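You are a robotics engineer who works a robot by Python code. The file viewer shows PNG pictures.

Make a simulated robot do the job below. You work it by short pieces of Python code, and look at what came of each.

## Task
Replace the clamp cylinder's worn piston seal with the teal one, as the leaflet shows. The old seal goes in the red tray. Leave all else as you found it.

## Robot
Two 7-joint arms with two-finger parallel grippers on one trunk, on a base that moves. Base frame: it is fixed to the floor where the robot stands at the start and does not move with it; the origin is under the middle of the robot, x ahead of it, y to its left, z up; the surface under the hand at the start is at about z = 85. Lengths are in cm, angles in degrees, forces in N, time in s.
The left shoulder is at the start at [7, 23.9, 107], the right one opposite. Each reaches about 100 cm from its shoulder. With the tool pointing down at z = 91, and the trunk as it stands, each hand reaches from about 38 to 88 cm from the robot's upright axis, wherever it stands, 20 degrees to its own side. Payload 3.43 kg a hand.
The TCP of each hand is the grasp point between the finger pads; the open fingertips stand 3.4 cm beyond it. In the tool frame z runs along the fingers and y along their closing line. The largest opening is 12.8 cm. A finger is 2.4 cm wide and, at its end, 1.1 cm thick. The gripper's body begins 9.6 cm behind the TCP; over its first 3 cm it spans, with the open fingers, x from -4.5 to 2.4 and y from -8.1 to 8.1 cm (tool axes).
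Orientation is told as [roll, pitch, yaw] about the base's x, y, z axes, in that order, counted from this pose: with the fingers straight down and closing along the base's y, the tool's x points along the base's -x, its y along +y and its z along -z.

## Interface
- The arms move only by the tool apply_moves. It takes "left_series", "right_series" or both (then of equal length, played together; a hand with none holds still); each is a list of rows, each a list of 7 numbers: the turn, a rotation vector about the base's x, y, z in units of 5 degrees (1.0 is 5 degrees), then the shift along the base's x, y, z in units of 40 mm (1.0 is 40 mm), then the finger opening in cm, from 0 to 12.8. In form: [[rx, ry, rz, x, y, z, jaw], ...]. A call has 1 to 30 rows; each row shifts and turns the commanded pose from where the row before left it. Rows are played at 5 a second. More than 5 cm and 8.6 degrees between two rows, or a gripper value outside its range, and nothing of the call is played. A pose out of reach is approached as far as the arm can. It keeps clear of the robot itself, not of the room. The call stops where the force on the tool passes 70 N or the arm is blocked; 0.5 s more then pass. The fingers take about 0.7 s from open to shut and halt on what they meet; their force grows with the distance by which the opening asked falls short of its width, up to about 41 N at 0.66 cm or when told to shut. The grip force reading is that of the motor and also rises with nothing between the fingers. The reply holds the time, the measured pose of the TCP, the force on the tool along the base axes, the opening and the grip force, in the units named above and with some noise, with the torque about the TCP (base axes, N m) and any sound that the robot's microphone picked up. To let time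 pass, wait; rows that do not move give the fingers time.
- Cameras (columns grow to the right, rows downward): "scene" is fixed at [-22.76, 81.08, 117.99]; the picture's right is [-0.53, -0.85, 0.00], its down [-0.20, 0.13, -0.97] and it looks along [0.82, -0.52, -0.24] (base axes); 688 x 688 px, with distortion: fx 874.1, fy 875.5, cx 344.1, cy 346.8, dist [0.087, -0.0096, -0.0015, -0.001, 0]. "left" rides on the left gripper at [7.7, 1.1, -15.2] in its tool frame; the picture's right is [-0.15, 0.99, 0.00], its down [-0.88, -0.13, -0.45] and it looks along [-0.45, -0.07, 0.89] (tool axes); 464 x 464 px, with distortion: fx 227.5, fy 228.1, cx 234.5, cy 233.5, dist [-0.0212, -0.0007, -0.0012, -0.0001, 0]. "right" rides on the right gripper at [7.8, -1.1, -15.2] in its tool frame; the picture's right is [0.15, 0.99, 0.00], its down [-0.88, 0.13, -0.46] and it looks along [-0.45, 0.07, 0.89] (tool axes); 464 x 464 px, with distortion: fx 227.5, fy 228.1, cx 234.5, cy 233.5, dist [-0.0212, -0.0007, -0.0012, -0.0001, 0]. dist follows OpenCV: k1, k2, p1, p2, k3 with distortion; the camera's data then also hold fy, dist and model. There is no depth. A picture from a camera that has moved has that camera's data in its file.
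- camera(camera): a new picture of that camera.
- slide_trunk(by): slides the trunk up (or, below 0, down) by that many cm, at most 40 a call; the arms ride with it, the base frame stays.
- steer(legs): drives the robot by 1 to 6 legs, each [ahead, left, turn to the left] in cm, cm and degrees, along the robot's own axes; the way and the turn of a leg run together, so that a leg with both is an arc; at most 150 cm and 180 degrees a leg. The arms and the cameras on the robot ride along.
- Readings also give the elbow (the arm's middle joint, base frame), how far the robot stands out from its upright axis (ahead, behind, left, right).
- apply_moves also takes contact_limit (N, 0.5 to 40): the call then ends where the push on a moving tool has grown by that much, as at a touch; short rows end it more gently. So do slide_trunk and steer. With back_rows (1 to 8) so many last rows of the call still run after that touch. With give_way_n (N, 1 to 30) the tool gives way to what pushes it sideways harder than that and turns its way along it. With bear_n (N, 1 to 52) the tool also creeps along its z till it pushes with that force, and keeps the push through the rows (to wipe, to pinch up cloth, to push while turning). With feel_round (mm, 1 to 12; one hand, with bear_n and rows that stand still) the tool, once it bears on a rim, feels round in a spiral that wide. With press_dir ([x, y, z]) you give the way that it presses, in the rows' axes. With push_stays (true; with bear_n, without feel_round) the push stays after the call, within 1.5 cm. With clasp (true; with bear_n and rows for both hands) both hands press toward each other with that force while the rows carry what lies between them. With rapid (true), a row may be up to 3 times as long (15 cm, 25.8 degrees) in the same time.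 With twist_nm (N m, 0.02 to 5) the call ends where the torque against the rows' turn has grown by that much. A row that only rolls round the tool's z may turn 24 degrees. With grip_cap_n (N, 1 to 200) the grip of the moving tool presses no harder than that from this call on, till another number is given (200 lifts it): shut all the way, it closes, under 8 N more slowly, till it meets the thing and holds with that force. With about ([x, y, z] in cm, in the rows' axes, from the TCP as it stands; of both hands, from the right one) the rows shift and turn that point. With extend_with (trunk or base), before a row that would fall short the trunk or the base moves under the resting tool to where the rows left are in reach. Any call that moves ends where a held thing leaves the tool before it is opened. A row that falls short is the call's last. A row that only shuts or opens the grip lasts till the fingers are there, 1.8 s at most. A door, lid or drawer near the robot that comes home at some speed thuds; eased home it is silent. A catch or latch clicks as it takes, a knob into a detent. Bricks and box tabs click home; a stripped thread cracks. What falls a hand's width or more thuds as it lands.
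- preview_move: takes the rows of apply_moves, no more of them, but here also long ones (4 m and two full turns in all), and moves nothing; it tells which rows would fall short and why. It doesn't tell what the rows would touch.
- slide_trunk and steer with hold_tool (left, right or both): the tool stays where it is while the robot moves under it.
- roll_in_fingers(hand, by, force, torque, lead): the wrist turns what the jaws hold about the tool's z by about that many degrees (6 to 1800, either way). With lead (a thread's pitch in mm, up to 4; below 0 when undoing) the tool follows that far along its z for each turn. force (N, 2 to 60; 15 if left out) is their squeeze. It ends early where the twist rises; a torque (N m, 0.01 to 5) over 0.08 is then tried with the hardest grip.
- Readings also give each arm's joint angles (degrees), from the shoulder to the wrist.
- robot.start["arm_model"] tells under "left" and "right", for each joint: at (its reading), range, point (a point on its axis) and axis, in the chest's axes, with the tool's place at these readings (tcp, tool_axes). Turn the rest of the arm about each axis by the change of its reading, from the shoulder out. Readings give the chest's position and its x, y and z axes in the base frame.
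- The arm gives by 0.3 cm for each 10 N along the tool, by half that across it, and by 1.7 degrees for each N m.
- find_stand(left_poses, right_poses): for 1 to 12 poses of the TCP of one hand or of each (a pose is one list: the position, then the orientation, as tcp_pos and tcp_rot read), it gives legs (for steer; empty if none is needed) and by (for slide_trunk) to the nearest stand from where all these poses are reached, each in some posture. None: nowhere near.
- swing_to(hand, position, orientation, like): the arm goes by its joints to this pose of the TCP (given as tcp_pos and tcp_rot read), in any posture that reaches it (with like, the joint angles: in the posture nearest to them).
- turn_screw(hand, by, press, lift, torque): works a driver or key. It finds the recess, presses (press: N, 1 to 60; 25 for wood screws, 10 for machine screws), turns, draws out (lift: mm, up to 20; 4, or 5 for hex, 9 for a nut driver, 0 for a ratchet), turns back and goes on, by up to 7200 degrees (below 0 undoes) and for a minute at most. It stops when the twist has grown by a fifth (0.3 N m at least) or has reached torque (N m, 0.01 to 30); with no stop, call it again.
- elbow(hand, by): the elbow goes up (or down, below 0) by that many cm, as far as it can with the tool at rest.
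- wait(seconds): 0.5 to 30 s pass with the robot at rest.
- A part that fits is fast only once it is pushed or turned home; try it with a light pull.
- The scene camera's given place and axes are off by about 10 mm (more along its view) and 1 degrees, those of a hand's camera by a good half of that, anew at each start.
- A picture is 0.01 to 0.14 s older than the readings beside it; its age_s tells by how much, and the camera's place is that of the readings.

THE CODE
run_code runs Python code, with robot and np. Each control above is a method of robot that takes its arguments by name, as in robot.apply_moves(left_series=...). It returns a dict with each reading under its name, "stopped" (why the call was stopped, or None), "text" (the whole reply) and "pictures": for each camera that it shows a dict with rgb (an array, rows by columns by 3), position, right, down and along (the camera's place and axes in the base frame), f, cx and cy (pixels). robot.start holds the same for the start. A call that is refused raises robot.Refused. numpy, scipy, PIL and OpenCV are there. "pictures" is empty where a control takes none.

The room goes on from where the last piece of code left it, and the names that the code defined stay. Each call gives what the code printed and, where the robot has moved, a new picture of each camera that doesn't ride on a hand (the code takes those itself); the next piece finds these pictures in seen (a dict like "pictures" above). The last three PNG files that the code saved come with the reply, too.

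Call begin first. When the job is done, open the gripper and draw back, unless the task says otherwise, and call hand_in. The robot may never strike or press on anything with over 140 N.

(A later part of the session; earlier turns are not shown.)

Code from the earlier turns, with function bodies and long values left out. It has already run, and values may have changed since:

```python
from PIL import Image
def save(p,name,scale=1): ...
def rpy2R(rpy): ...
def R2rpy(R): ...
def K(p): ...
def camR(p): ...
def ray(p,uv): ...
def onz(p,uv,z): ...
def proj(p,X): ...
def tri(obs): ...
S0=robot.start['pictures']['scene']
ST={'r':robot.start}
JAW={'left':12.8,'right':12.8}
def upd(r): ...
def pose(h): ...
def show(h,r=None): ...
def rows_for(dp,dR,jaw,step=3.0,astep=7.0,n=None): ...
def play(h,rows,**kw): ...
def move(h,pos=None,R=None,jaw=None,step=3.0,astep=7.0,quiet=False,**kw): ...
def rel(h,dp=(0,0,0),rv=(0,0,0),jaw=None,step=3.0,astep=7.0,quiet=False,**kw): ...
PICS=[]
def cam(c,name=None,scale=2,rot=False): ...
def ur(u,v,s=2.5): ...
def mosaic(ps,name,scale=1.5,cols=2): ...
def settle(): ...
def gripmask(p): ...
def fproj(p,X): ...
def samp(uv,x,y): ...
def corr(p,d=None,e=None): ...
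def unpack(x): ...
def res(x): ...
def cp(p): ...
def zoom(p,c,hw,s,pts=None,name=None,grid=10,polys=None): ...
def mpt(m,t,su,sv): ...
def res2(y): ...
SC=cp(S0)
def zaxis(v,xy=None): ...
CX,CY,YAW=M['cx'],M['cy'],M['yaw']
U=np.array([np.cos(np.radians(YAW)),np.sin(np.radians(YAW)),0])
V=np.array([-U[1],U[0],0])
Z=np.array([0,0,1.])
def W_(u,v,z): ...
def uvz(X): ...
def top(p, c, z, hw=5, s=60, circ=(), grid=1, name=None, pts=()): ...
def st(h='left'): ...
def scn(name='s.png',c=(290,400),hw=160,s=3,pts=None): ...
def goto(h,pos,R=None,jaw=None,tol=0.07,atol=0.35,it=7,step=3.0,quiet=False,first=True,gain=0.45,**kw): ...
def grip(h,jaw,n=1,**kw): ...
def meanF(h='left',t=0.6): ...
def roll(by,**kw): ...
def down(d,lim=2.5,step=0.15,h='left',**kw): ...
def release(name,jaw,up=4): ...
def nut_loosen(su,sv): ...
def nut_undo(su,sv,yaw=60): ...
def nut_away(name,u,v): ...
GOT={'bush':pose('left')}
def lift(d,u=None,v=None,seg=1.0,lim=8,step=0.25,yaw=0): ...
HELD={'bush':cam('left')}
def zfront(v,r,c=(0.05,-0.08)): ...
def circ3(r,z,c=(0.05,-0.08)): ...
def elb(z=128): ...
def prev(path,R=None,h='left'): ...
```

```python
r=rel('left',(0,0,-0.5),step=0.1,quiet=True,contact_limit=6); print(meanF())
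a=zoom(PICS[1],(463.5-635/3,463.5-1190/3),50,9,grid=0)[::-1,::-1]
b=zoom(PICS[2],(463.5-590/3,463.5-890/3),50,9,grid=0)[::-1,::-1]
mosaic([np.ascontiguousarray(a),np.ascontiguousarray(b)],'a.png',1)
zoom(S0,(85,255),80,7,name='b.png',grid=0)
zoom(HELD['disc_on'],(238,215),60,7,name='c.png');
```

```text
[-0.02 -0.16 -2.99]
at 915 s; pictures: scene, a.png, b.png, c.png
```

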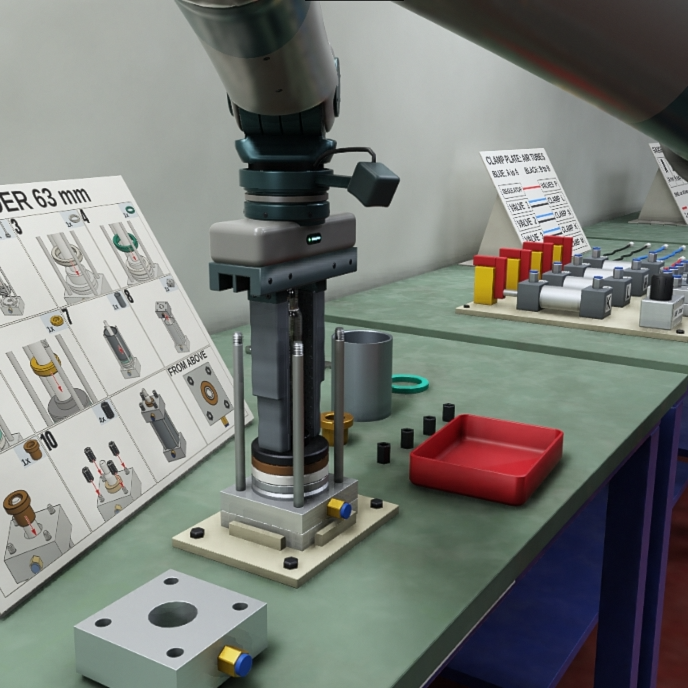

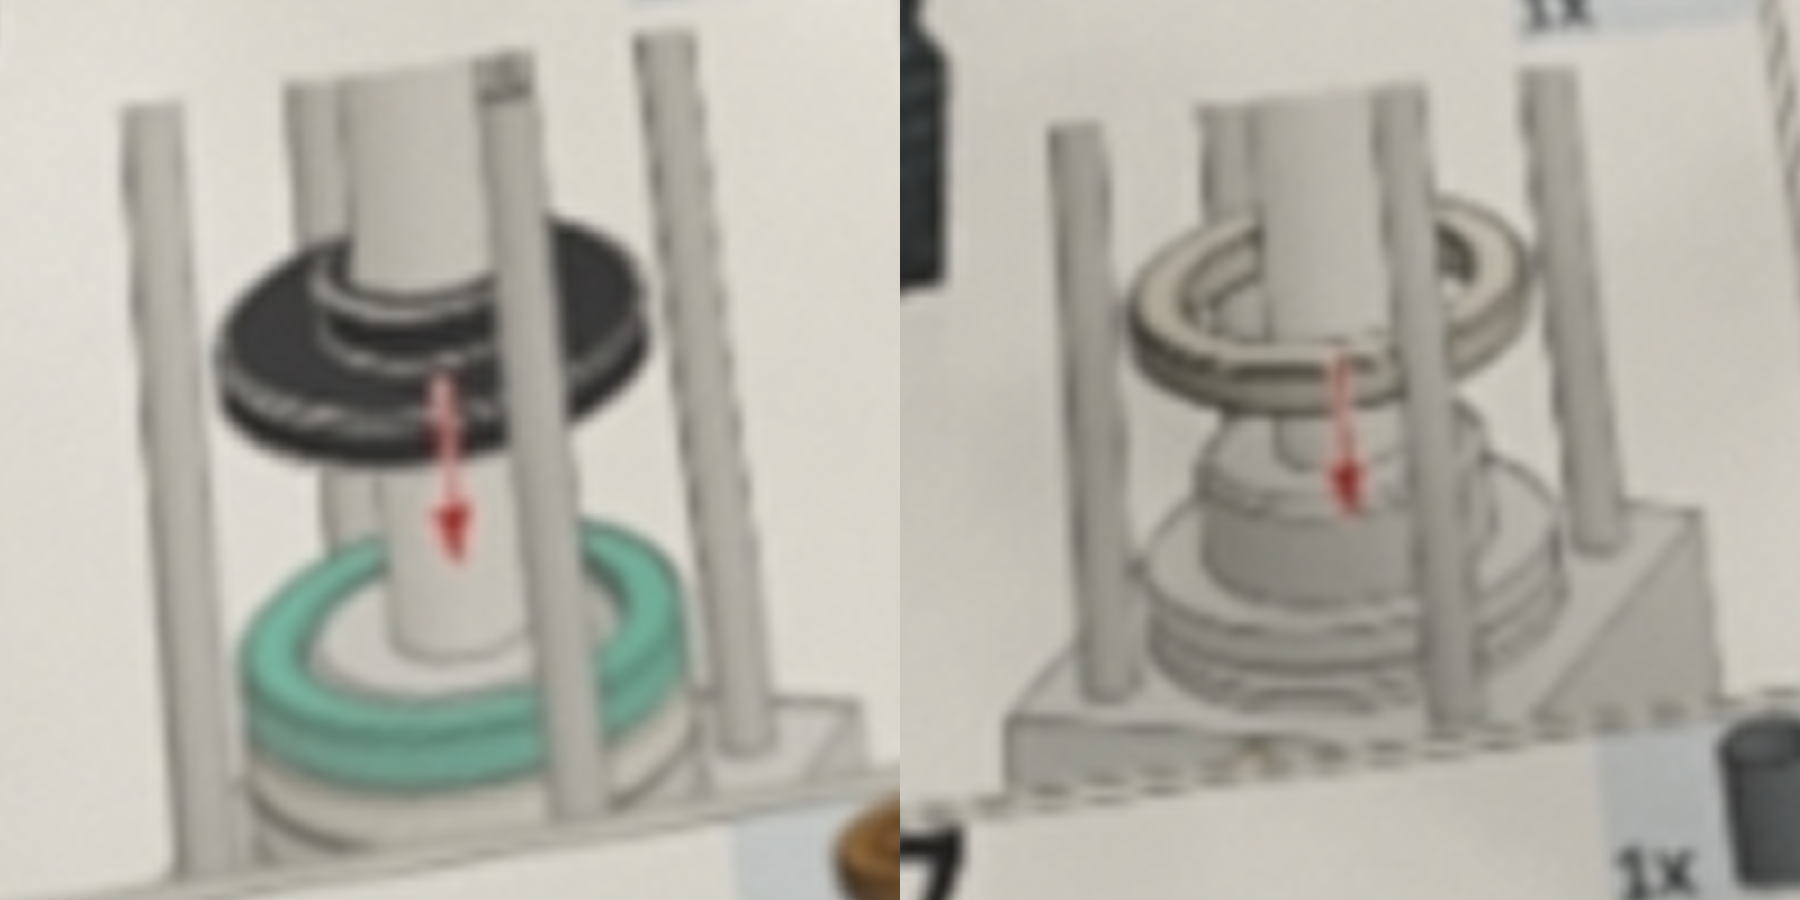

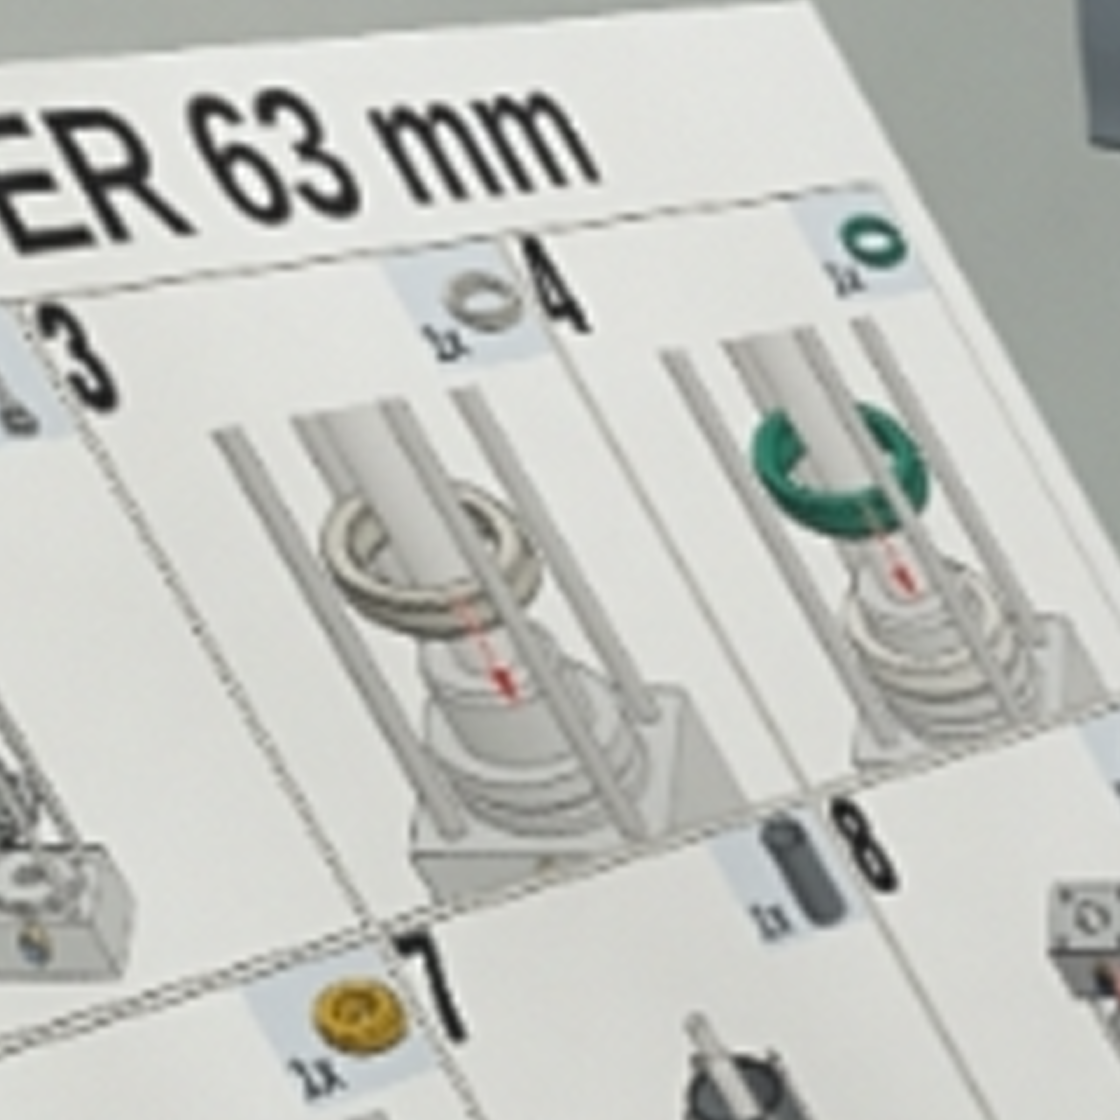

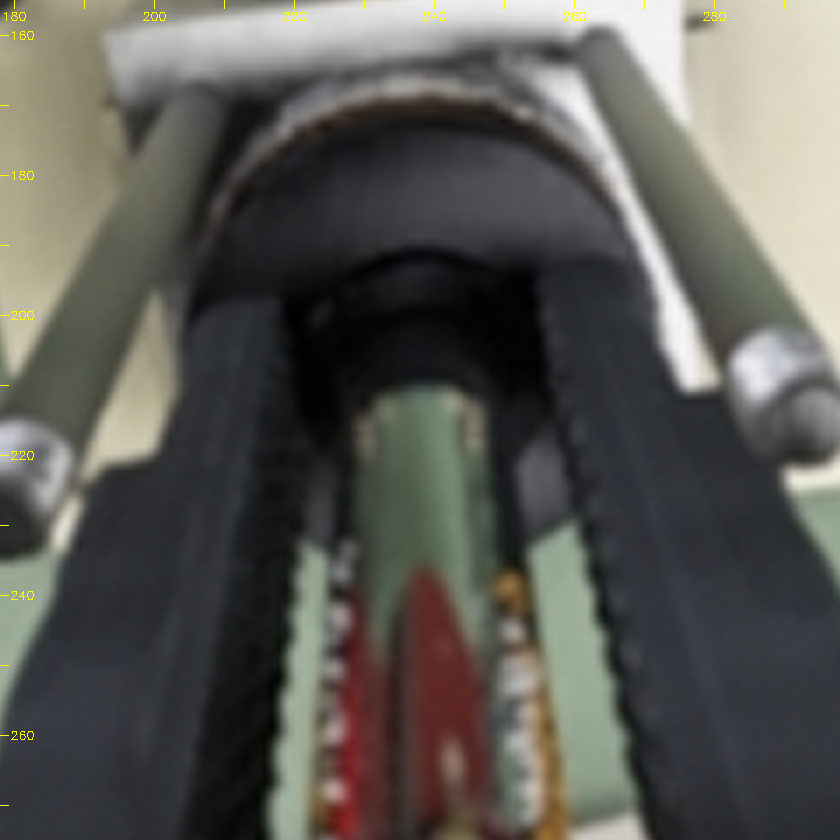

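```python
rel('left',(0,0,-0.1),quiet=True); print(meanF(),uvz(pose('left')[0]))
D=(-U-V)/np.sqrt(2); AL=35
RR=rpy2R([0,-(90-AL),YAW+45]); print(RR.T)
AX=W_(0.02,-0.05,0)
def side_tcp(s,z,R=RR,d=D,xc=-1.2,ax=None):
    # TCP such that the finger-end corner (tool x=xc,z=3.4) is at distance s along d and height z
    ax=AX if ax is None else ax
    return ax+s*d+z*Z-R@np.array([xc,0,3.4])
G_R=side_tcp(0.75,91.3); print(G_R,uvz(G_R))
pre=G_R-12*RR[:,2]
way=W_(-14,-32,112)
print(pose('right')[0],ST['r']['right_joint angles'])
prev([way],RR,'right'); prev([way,pre,G_R],RR,'right')
```

```text
[ 0.43 -0.13  0.1 ] [ 0.08 -0.07 95.96]
[[-0.2  -0.54 -0.82]
 [-0.94  0.35 -0.  ]
 [ 0.28  0.77 -0.57]]
[33.28 43.86 92.27] [-2.97 -3.04 92.27]
[ 45.   -30.21 126.29] [142.5, 51.4, -103.8, 106.7, -51.1, 107.0, -122.7]
right hand would fall short: row 11, 12, 13 (row 11: joint 4 at its end (1 is at the shoulder); short by 3.3 cm and 6.0 degrees; the last pose is in reach with the trunk moved by -5.0 cm; with extend_with the robot looks for a place from which the rows are in reach)
right hand would fall short: row 11, 12, 13 (row 11: joint 4 at its end (1 is at the shoulder); short by 3.3 cm and 6.0 degrees; another posture of the arm reaches the last pose; with extend_with the robot looks for a place from which the rows are in reach)
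at 916 s; pictures: scene
```

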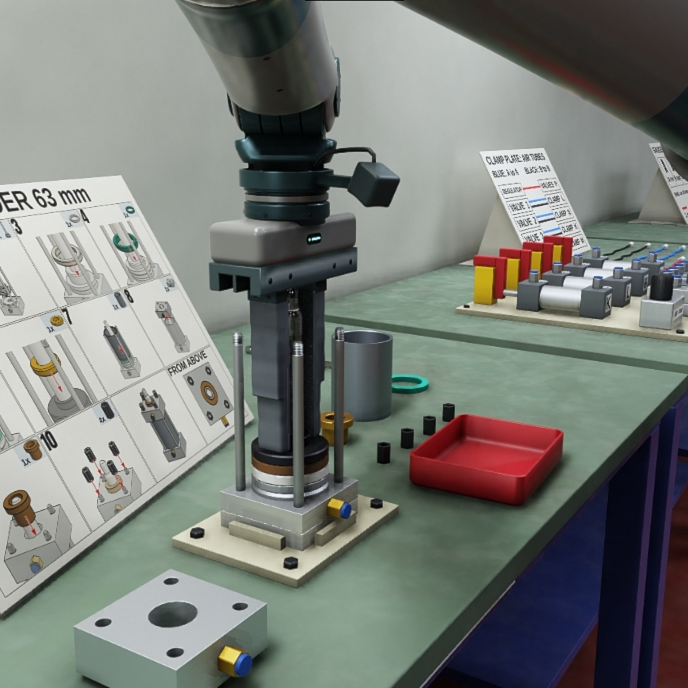

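```python
def prev2(poses,h='left',jaw=None):
    p,Rc=pose(h); rows=[]; jaw=JAW[h] if jaw is None else jaw
    for X,R in poses:
        if np.shape(R)==(3,): R=rpy2R(R)
        rows+=rows_for(X-p,R@Rc.T,jaw,n=3); p=X;Rc=R
    t=robot.preview_move(**{h+'_series':[[float(x) for x in r] for r in rows]})['text']; print(t); return t.startswith('every')
w1=(W_(-4,-40,114),[0,-25,YAW+35]); w2=(W_(-10,-18,106),RR)
print(uvz(pre))
prev2([w1,w2,(pre,RR),(G_R,RR)],'right')
```

```text
[-9.92 -9.99 99.15]
every row is in reach
at 916 s; pictures: scene
```

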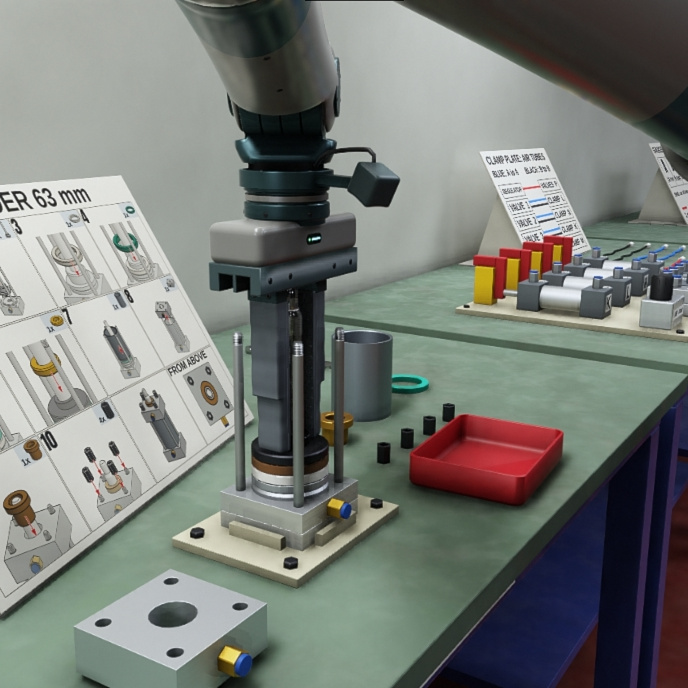

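```python
for X,R in [w1,w2]:
    r=move('right',X,R,jaw=7.2,step=2.5,astep=5); print(r['right_elbow'],r['right_joint angles'],r['chest position']); st('left')
    if r['stopped']: break
if not r['stopped']:
    goto('right',pre,RR,it=3); r=ST['r'];print(r['right_elbow'],r['right_joint angles'])
settle()
p=cam('right',name='a.png',rot=True)
```

```text
right pos [47.7, 10.09, 114.15] rot [0.2, -24.4, 59.4] F [0.7, 0.5, 0.2] T [0.05, 0.04, 0.01] w 7.19 gf 0.0 stop None t 920.0
[43.02, -32.24, 137.56] [122.1, 15.7, -92.4, 113.5, -74.7, 64.3, -139.7] [0.36, 0.24, 115.42]
uvz [ 0.08 -0.03 95.96] rot -0.3 0.3 0.2 Fuvz [ 1.  -0.2 -0.4] T [-0.04 -0.01 -0.01] w 3.12 gf 18.3 stop None t 920.0
right pos [33.15, 27.07, 105.94] rot [-0.5, -55.4, 70.1] F [0.0, 0.1, 0.9] T [0.04, 0.04, -0.01] w 7.19 gf 0.0 stop None t 922.6
[47.32, -16.18, 128.59] [108.4, -6.1, -94.1, 132.1, -139.6, 61.5, -89.1] [0.33, 0.37, 115.25]
uvz [ 0.07  0.   95.96] rot -0.3 0.3 0.2 Fuvz [1.2 0.1 0.3] T [-0.04  0.03  0.02] w 3.12 gf 18.8 stop None t 922.6
it 3 uvz [-9.93 -9.76 99.2 ] rot 0.0 -54.7 44.9 Fuvz [-0.5  0.6 -0.4] T [0.03 0.02 0.02] w 7.19 gf 0.0 stop None t 925.6
[45.52, -6.65, 122.72] [101.4, -19.5, -99.4, 122.3, -146.3, 65.1, -86.3]
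at 926 s; pictures: scene, a.png
```

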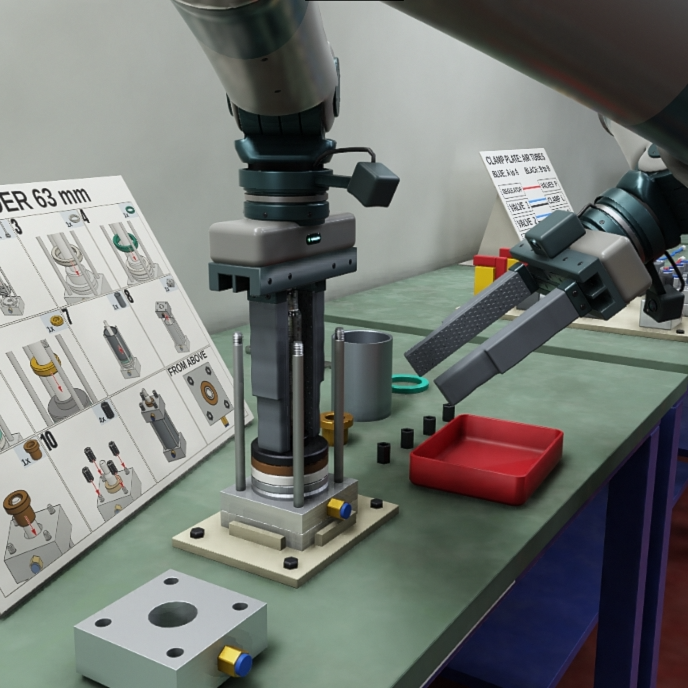

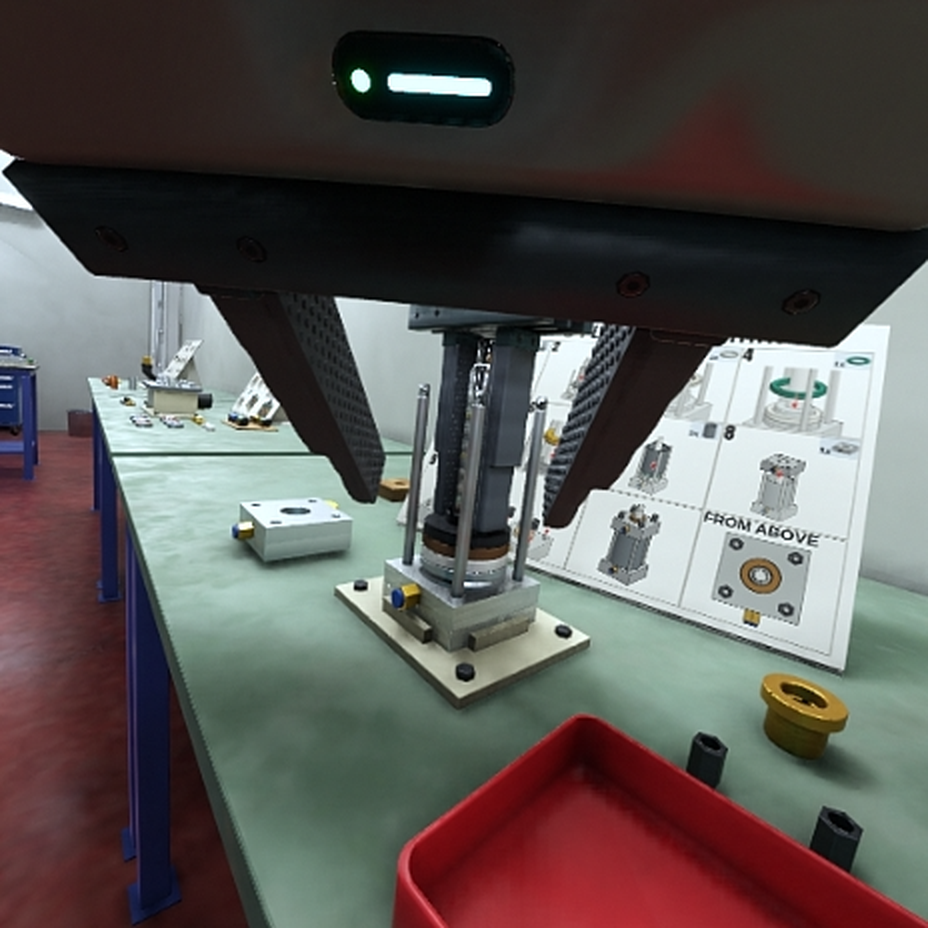

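```python
goto('right',G_R-3*RR[:,2],RR,it=4,step=1.0,contact_limit=5); r=ST['r'];print(r['right_elbow'],r['right_joint angles'])
if not r['stopped']:
    goto('right',G_R-0.6*RR[:,2],RR,it=5,step=0.5,contact_limit=4); r=ST['r'];print(r['right_elbow'],r['right_joint angles'])
st('left')
def corners(h,w):
    p,R=pose(h); return np.array([p+R@np.array([x,y*w/2,3.4]) for x in(-1.2,1.2) for y in(-1,1)])
C_=corners('right',7.2); print([uvz(c) for c in C_])
scn('a.png',(310,450),75,7,pts=fproj(SC,C_))
p=cam('right'); im=zoom(p,(232,205),60,8,grid=0); Image.fromarray(im[::-1,::-1]).save('b.png')
```

```text
it 2 uvz [-4.65 -4.81 94.04] rot -0.1 -55.1 45.0 Fuvz [ 0.1  0.5 -0.9] T [ 0.04 -0.04 -0.03] w 7.19 gf 0.0 stop None t 931.8
[44.8, -3.69, 114.04] [88.8, -23.7, -101.7, 107.5, -150.4, 61.3, -97.5]
it 5 uvz [-3.41 -3.28 92.63] rot 0.0 -54.8 45.3 Fuvz [ 0.3  0.4 -0.7] T [-0.01  0.02  0.02] w 7.19 gf 0.0 stop None t 936.4
[43.77, -3.97, 105.22] [75.4, -23.4, -95.6, 102.8, -151.7, 65.2, -113.6]
uvz [ 0.07  0.02 95.96] rot -0.3 0.2 0.2 Fuvz [0.7 1.  1.3] T [-0.   -0.01  0.  ] w 3.12 gf 18.8 stop None t 936.4
[array([ 1.59, -3.35, 91.65]), array([-3.53,  1.71, 91.65]), array([ 0.61, -4.34, 89.69]), array([-4.5 ,  0.73, 89.69])]
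at 936 s; pictures: scene, a.png, b.png
```

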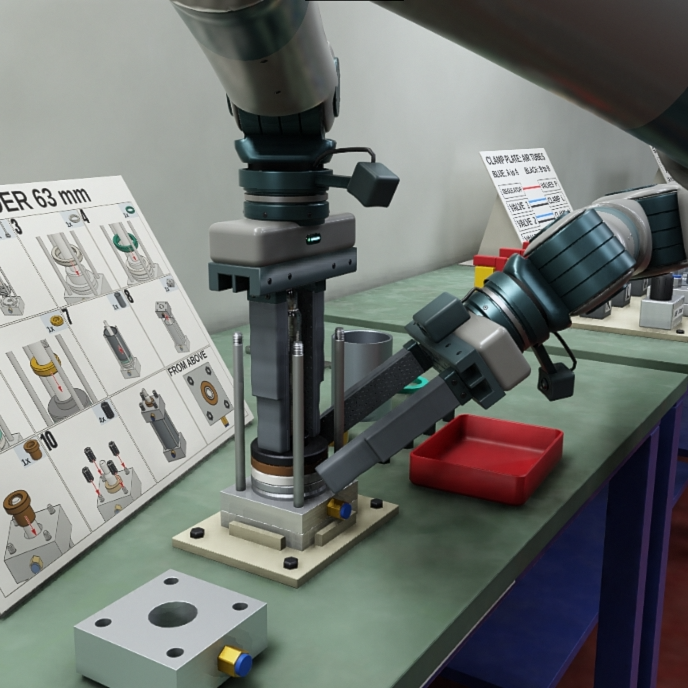

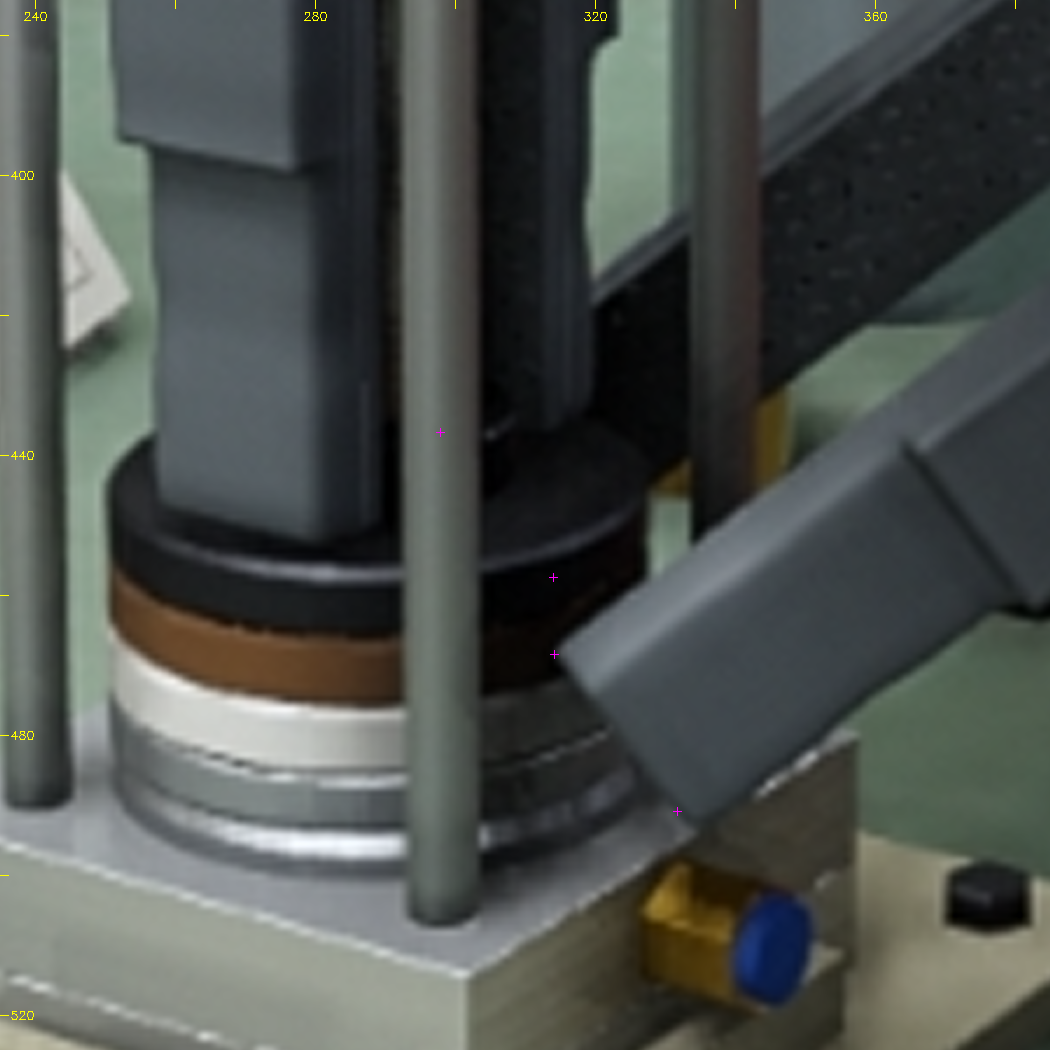

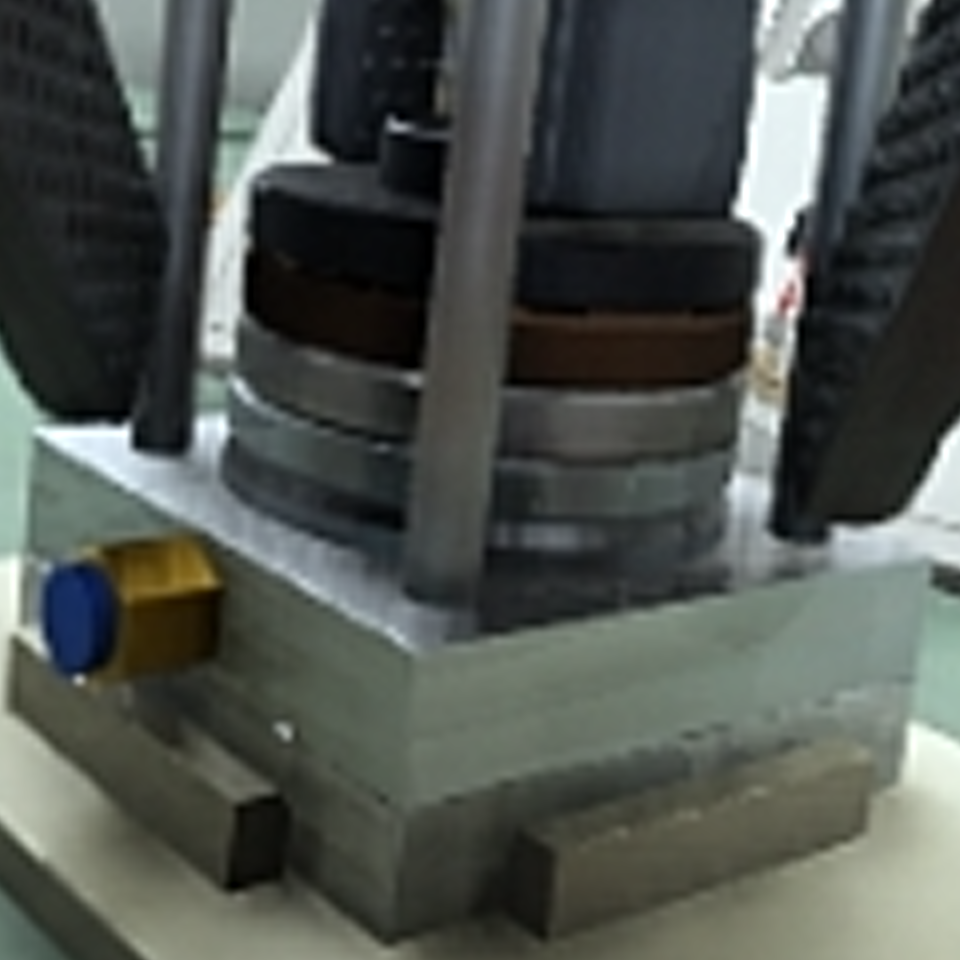

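```python
G_R=side_tcp(0.7,91.25)
goto('right',G_R,RR,it=5,step=0.3,contact_limit=4); r=ST['r'];print(r['right_elbow'],r['right_joint angles'])
if not r['stopped']:
    grip('right',0,3,grip_cap_n=15); st('left')
    grip('right',0,2,grip_cap_n=200); st('left')
C_=corners('right',ST['r']['right_grip_width']); print([uvz(c) for c in C_])
scn('a.png',(310,450),75,7,pts=fproj(SC,C_))
p=cam('right'); im=zoom(p,(232,205),60,8,grid=0); Image.fromarray(im[::-1,::-1]).save('b.png')
```

```text
it 5 uvz [-2.96 -2.96 92.28] rot 0.1 -55.0 44.9 Fuvz [-1.2  0.8 -0.4] T [0.03 0.02 0.01] w 7.19 gf 0.1 stop None t 940.7
[42.28, -3.99, 101.04] [68.2, -23.3, -92.2, 101.7, -154.2, 68.2, -120.8]
uvz [-3.   -2.96 92.25] rot 0.2 -55.0 45.0 Fuvz [-1.5  1.2  0. ] T [-0.    0.02  0.04] w 5.78 gf 11.8 stop None t 942.4
uvz [ 0.07  0.02 95.96] rot -0.3 0.2 0.2 Fuvz [ 0.1 -0.2  1.3] T [-0.03  0.01  0.01] w 3.12 gf 18.9 stop None t 942.4
uvz [-2.99 -2.95 92.25] rot 0.3 -55.0 45.0 Fuvz [-1.5 -0.2  0.1] T [-0.01  0.    0.06] w 5.73 gf 40.2 stop None t 942.9
uvz [ 0.07  0.02 95.96] rot -0.3 0.2 0.2 Fuvz [0.2 0.8 1.2] T [ 0.   -0.02 -0.02] w 3.12 gf 19.0 stop None t 942.9
[array([ 1.49, -2.5 , 91.27]), array([-2.57,  1.53, 91.29]), array([ 0.52, -3.48, 89.31]), array([-3.55,  0.56, 89.33])]
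at 943 s; pictures: scene, a.png, b.png
```

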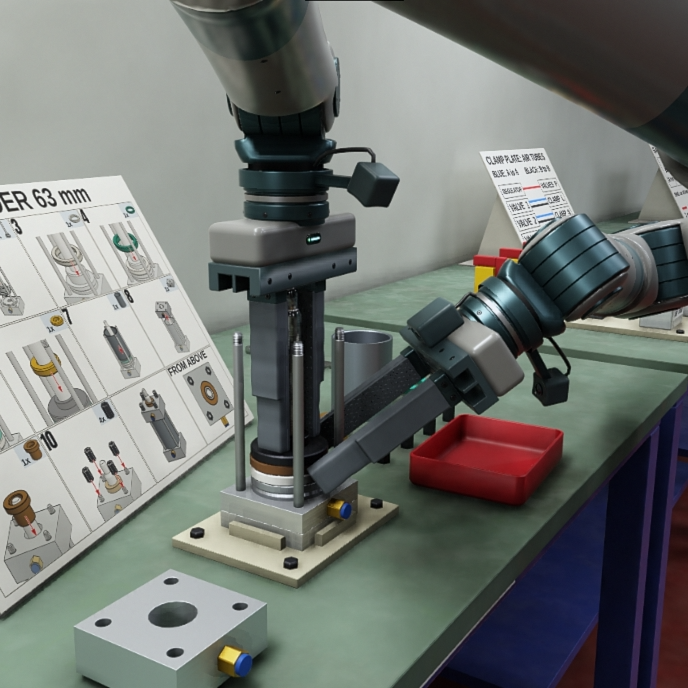

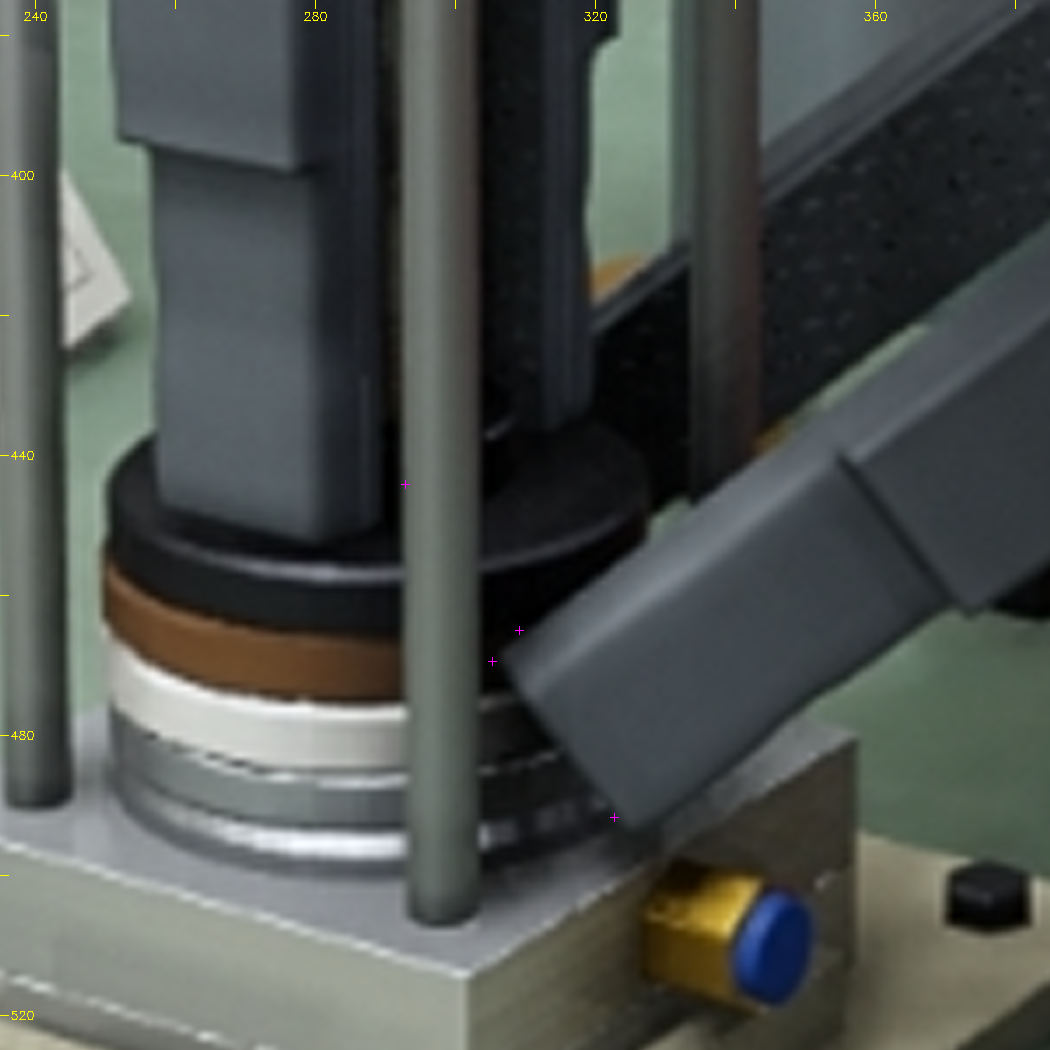

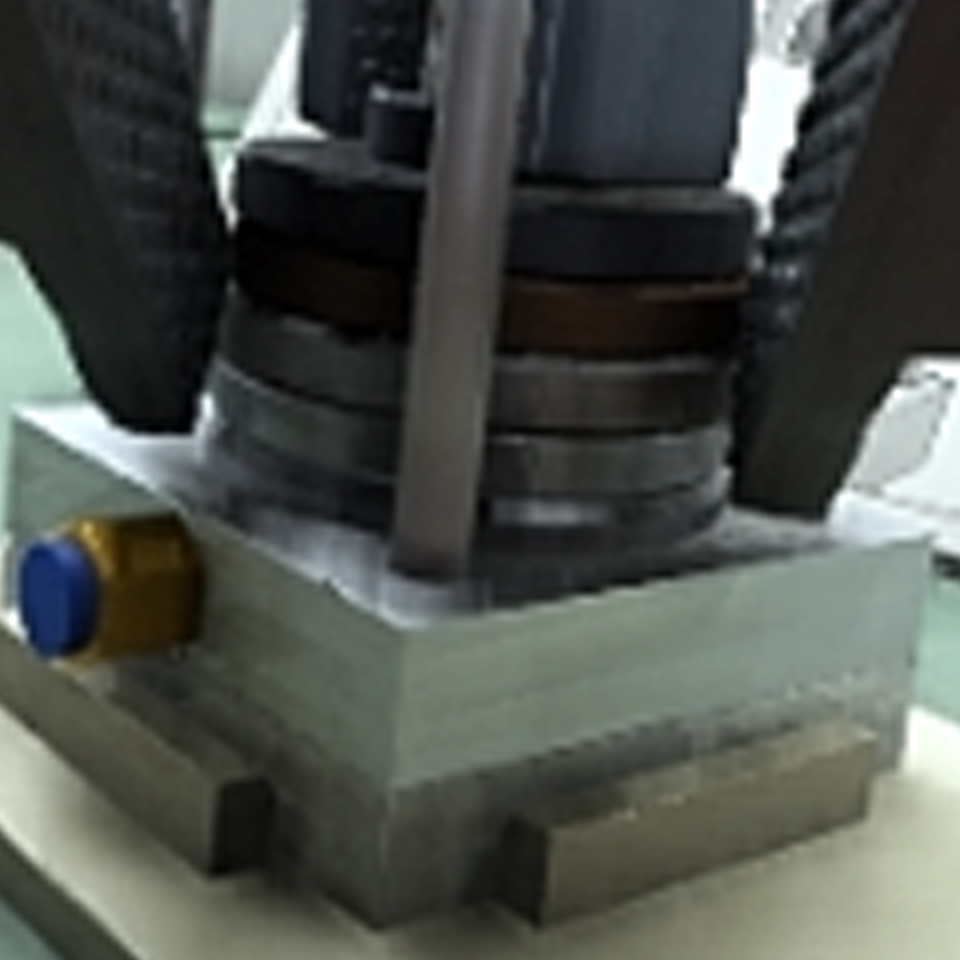

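```python
grip('left',0,2,grip_cap_n=200)
def both(dl=(0,0,0),dr=(0,0,0),n=1,**kw):
    return upd(robot.apply_moves(left_series=[[0,0,0]+[float(x)/4/n for x in dl]+[JAW['left']]]*n,right_series=[[0,0,0]+[float(x)/4/n for x in dr]+[JAW['right']]]*n,**kw))
for i in range(9):
    r=both((0,0,0.15),(0,0,-0.06 if i else 0))
    print(i,'L',uvz(r['left_tcp_pos']),r['left_contact_force'],'R',uvz(r['right_tcp_pos']),r['right_contact_force'],r['right_grip_width'],r['stopped'],[l for l in r['text'].split('\n') if 'sound' in l or 'click' in l])
    if r['stopped'] or r['left_contact_force'][2]<-30 or (r['left_tcp_pos'][2]-r['right_tcp_pos'][2]>3.71+0.45): break
scn('a.png',(310,450),75,7);
```

```text
uvz [ 0.1  -0.01 95.96] rot -0.3 0.0 0.1 Fuvz [-1.9  2.   2. ] T [0.03 0.03 0.02] w 3.09 gf 39.3 stop None t 944.0
0 L [ 0.09 -0.01 95.96] [-0.5, 1.9, -1.6] R [-2.97 -2.96 92.24] [0.0, -1.1, 0.4] 5.69 None []
1 L [ 0.11 -0.01 95.98] [-1.5, -0.8, -7.4] R [-2.96 -2.96 92.24] [-1.6, -1.2, 1.3] 5.69 None []
2 L [ 0.09 -0.08 96.13] [1.1, 1.6, -8.4] R [-2.84 -2.99 92.34] [-0.7, -1.7, 3.9] 5.69 None []
3 L [ 0.09 -0.07 96.15] [-0.6, 0.0, -11.1] R [-2.84 -2.99 92.36] [-1.1, -1.3, 5.4] 5.69 None []
4 L [-0.   -0.05 96.8 ] [-1.2, 0.8, -0.5] R [-2.86 -3.12 92.1 ] [-1.3, -0.7, 4.8] 5.69 None []
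at 946 s; pictures: scene, a.png
```

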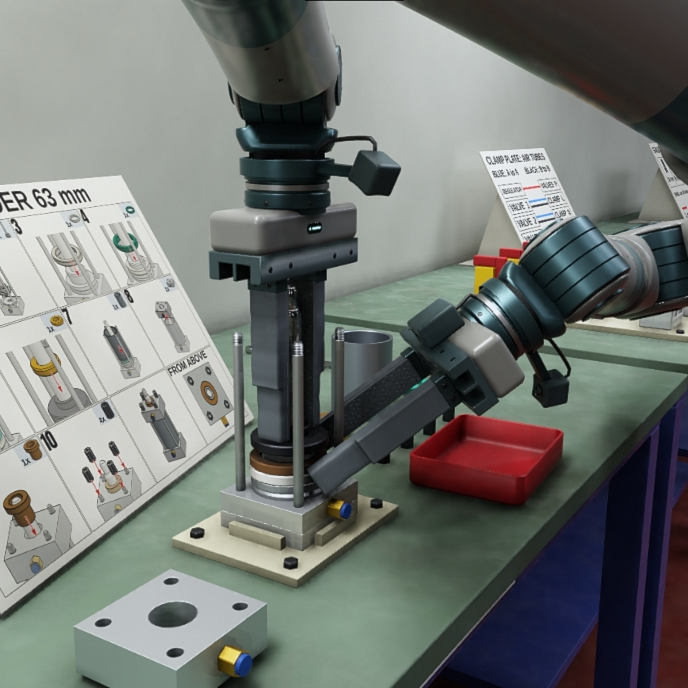

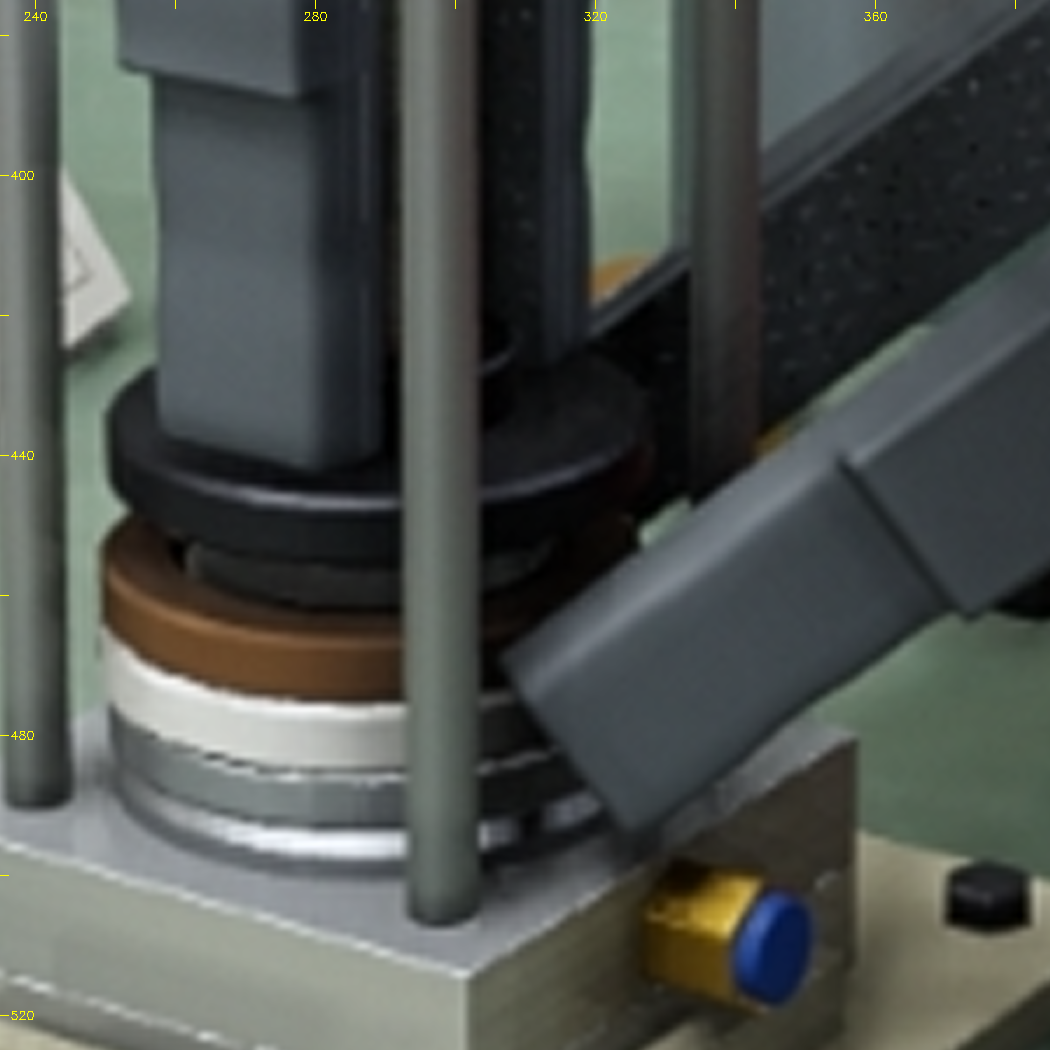

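```python
r=lift(3,0.02,-0.05,seg=1.0,lim=4)
if not r['stopped']:
    rel('right',(0,0,0.1),quiet=True); grip('right',7.2,2)
    goto('right',G_R-5*RR[:,2]+0.3*Z,RR,it=0,step=0.7,contact_limit=5)
    goto('right',pre+2*Z,RR,it=0,step=2); print(ST['r']['right_elbow'])
    r=lift(10.5,0.02,-0.05,seg=1.5,lim=4)
scn('a.png',(290,380),150,3.5)
HELD['disc']=cam('left')
scn('b.png',(290,465),55,9);
```

```text
uvz [ 0.02 -0.05 97.64] rot -0.2 0.0 0.1 Fuvz [-0.4  1.2 -1.6] T [ 0.01 -0.   -0.01] w 3.09 gf 39.7 stop None t 947.6
uvz [-0.03 -0.14 98.49] rot -0.1 -0.1 0.1 Fuvz [ 1.3  2.7 -1.4] T [ 0.05 -0.01 -0.03] w 3.09 gf 39.8 stop None t 949.1
uvz [-0.07  0.01 99.61] rot -0.3 -0.1 0.1 Fuvz [ 0.6 -0.1 -0.2] T [0.02 0.   0.  ] w 3.09 gf 39.7 stop None t 950.5
uvz [ 0.15  0.03 99.69] rot -0.1 0.1 0.1 Fuvz [-1.2  1.3 -1.1] T [0.03 0.04 0.  ] w 3.09 gf 39.5 stop None t 951.1
uvz [-2.82 -3.14 92.  ] rot 0.2 -55.1 45.0 Fuvz [-0.3 -0.4  0.7] T [-0.03 -0.03 -0.01] w 7.18 gf 0.1 stop None t 952.2
it 0 uvz [-5.93 -5.76 95.43] rot 0.2 -55.2 45.0 Fuvz [-0.6 -0.9  0.9] T [-0.01  0.    0.01] w 7.18 gf 0.0 stop None t 954.8
it 0 uvz [ -9.79 -10.11 101.08] rot -0.3 -54.7 45.1 Fuvz [0.2 0.5 0.6] T [ 0.    0.   -0.01] w 7.18 gf 0.1 stop None t 956.2
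[45.32, -7.51, 105.02]
uvz [ -0.07  -0.11 101.27] rot -0.2 -0.1 0.1 Fuvz [ 0.4  0.4 -0.3] T [ 0.02 -0.02  0.02] w 3.09 gf 40.1 stop None t 958.7
uvz [ -0.04  -0.06 102.74] rot -0.3 -0.1 0.1 Fuvz [ 1.1 -0.4 -0.6] T [-0.03 -0.03 -0.04] w 3.09 gf 39.4 stop None t 960.5
uvz [  0.13   0.06 104.21] rot -0.3 -0.1 0.1 Fuvz [ 0.7  0.7 -0.6] T [-0.   -0.01  0.02] w 3.09 gf 39.8 stop None t 962.3
uvz [ -0.02  -0.18 105.65] rot -0.2 0.0 0.1 Fuvz [ 0.5  0.3 -0.9] T [ 0.01 -0.04 -0.02] w 3.09 gf 39.9 stop None t 964.1
uvz [ -0.03  -0.05 107.31] rot -0.2 0.0 0.1 Fuvz [ 0.2  0.9 -0.8] T [-0.02 -0.   -0.04] w 3.09 gf 39.9 stop None t 965.9
uvz [  0.03  -0.07 108.72] rot -0.2 0.0 0.1 Fuvz [ 1.1 -0.2 -0.8] T [0.01 0.   0.01] w 3.09 gf 40.3 stop None t 967.7
uvz [  0.05   0.04 110.31] rot -0.2 0.0 0.1 Fuvz [ 0.4  0.1 -0.7] T [-0.03  0.03  0.01] w 3.09 gf 39.5 stop None t 969.3
at 969 s; pictures: scene, a.png, b.png
```

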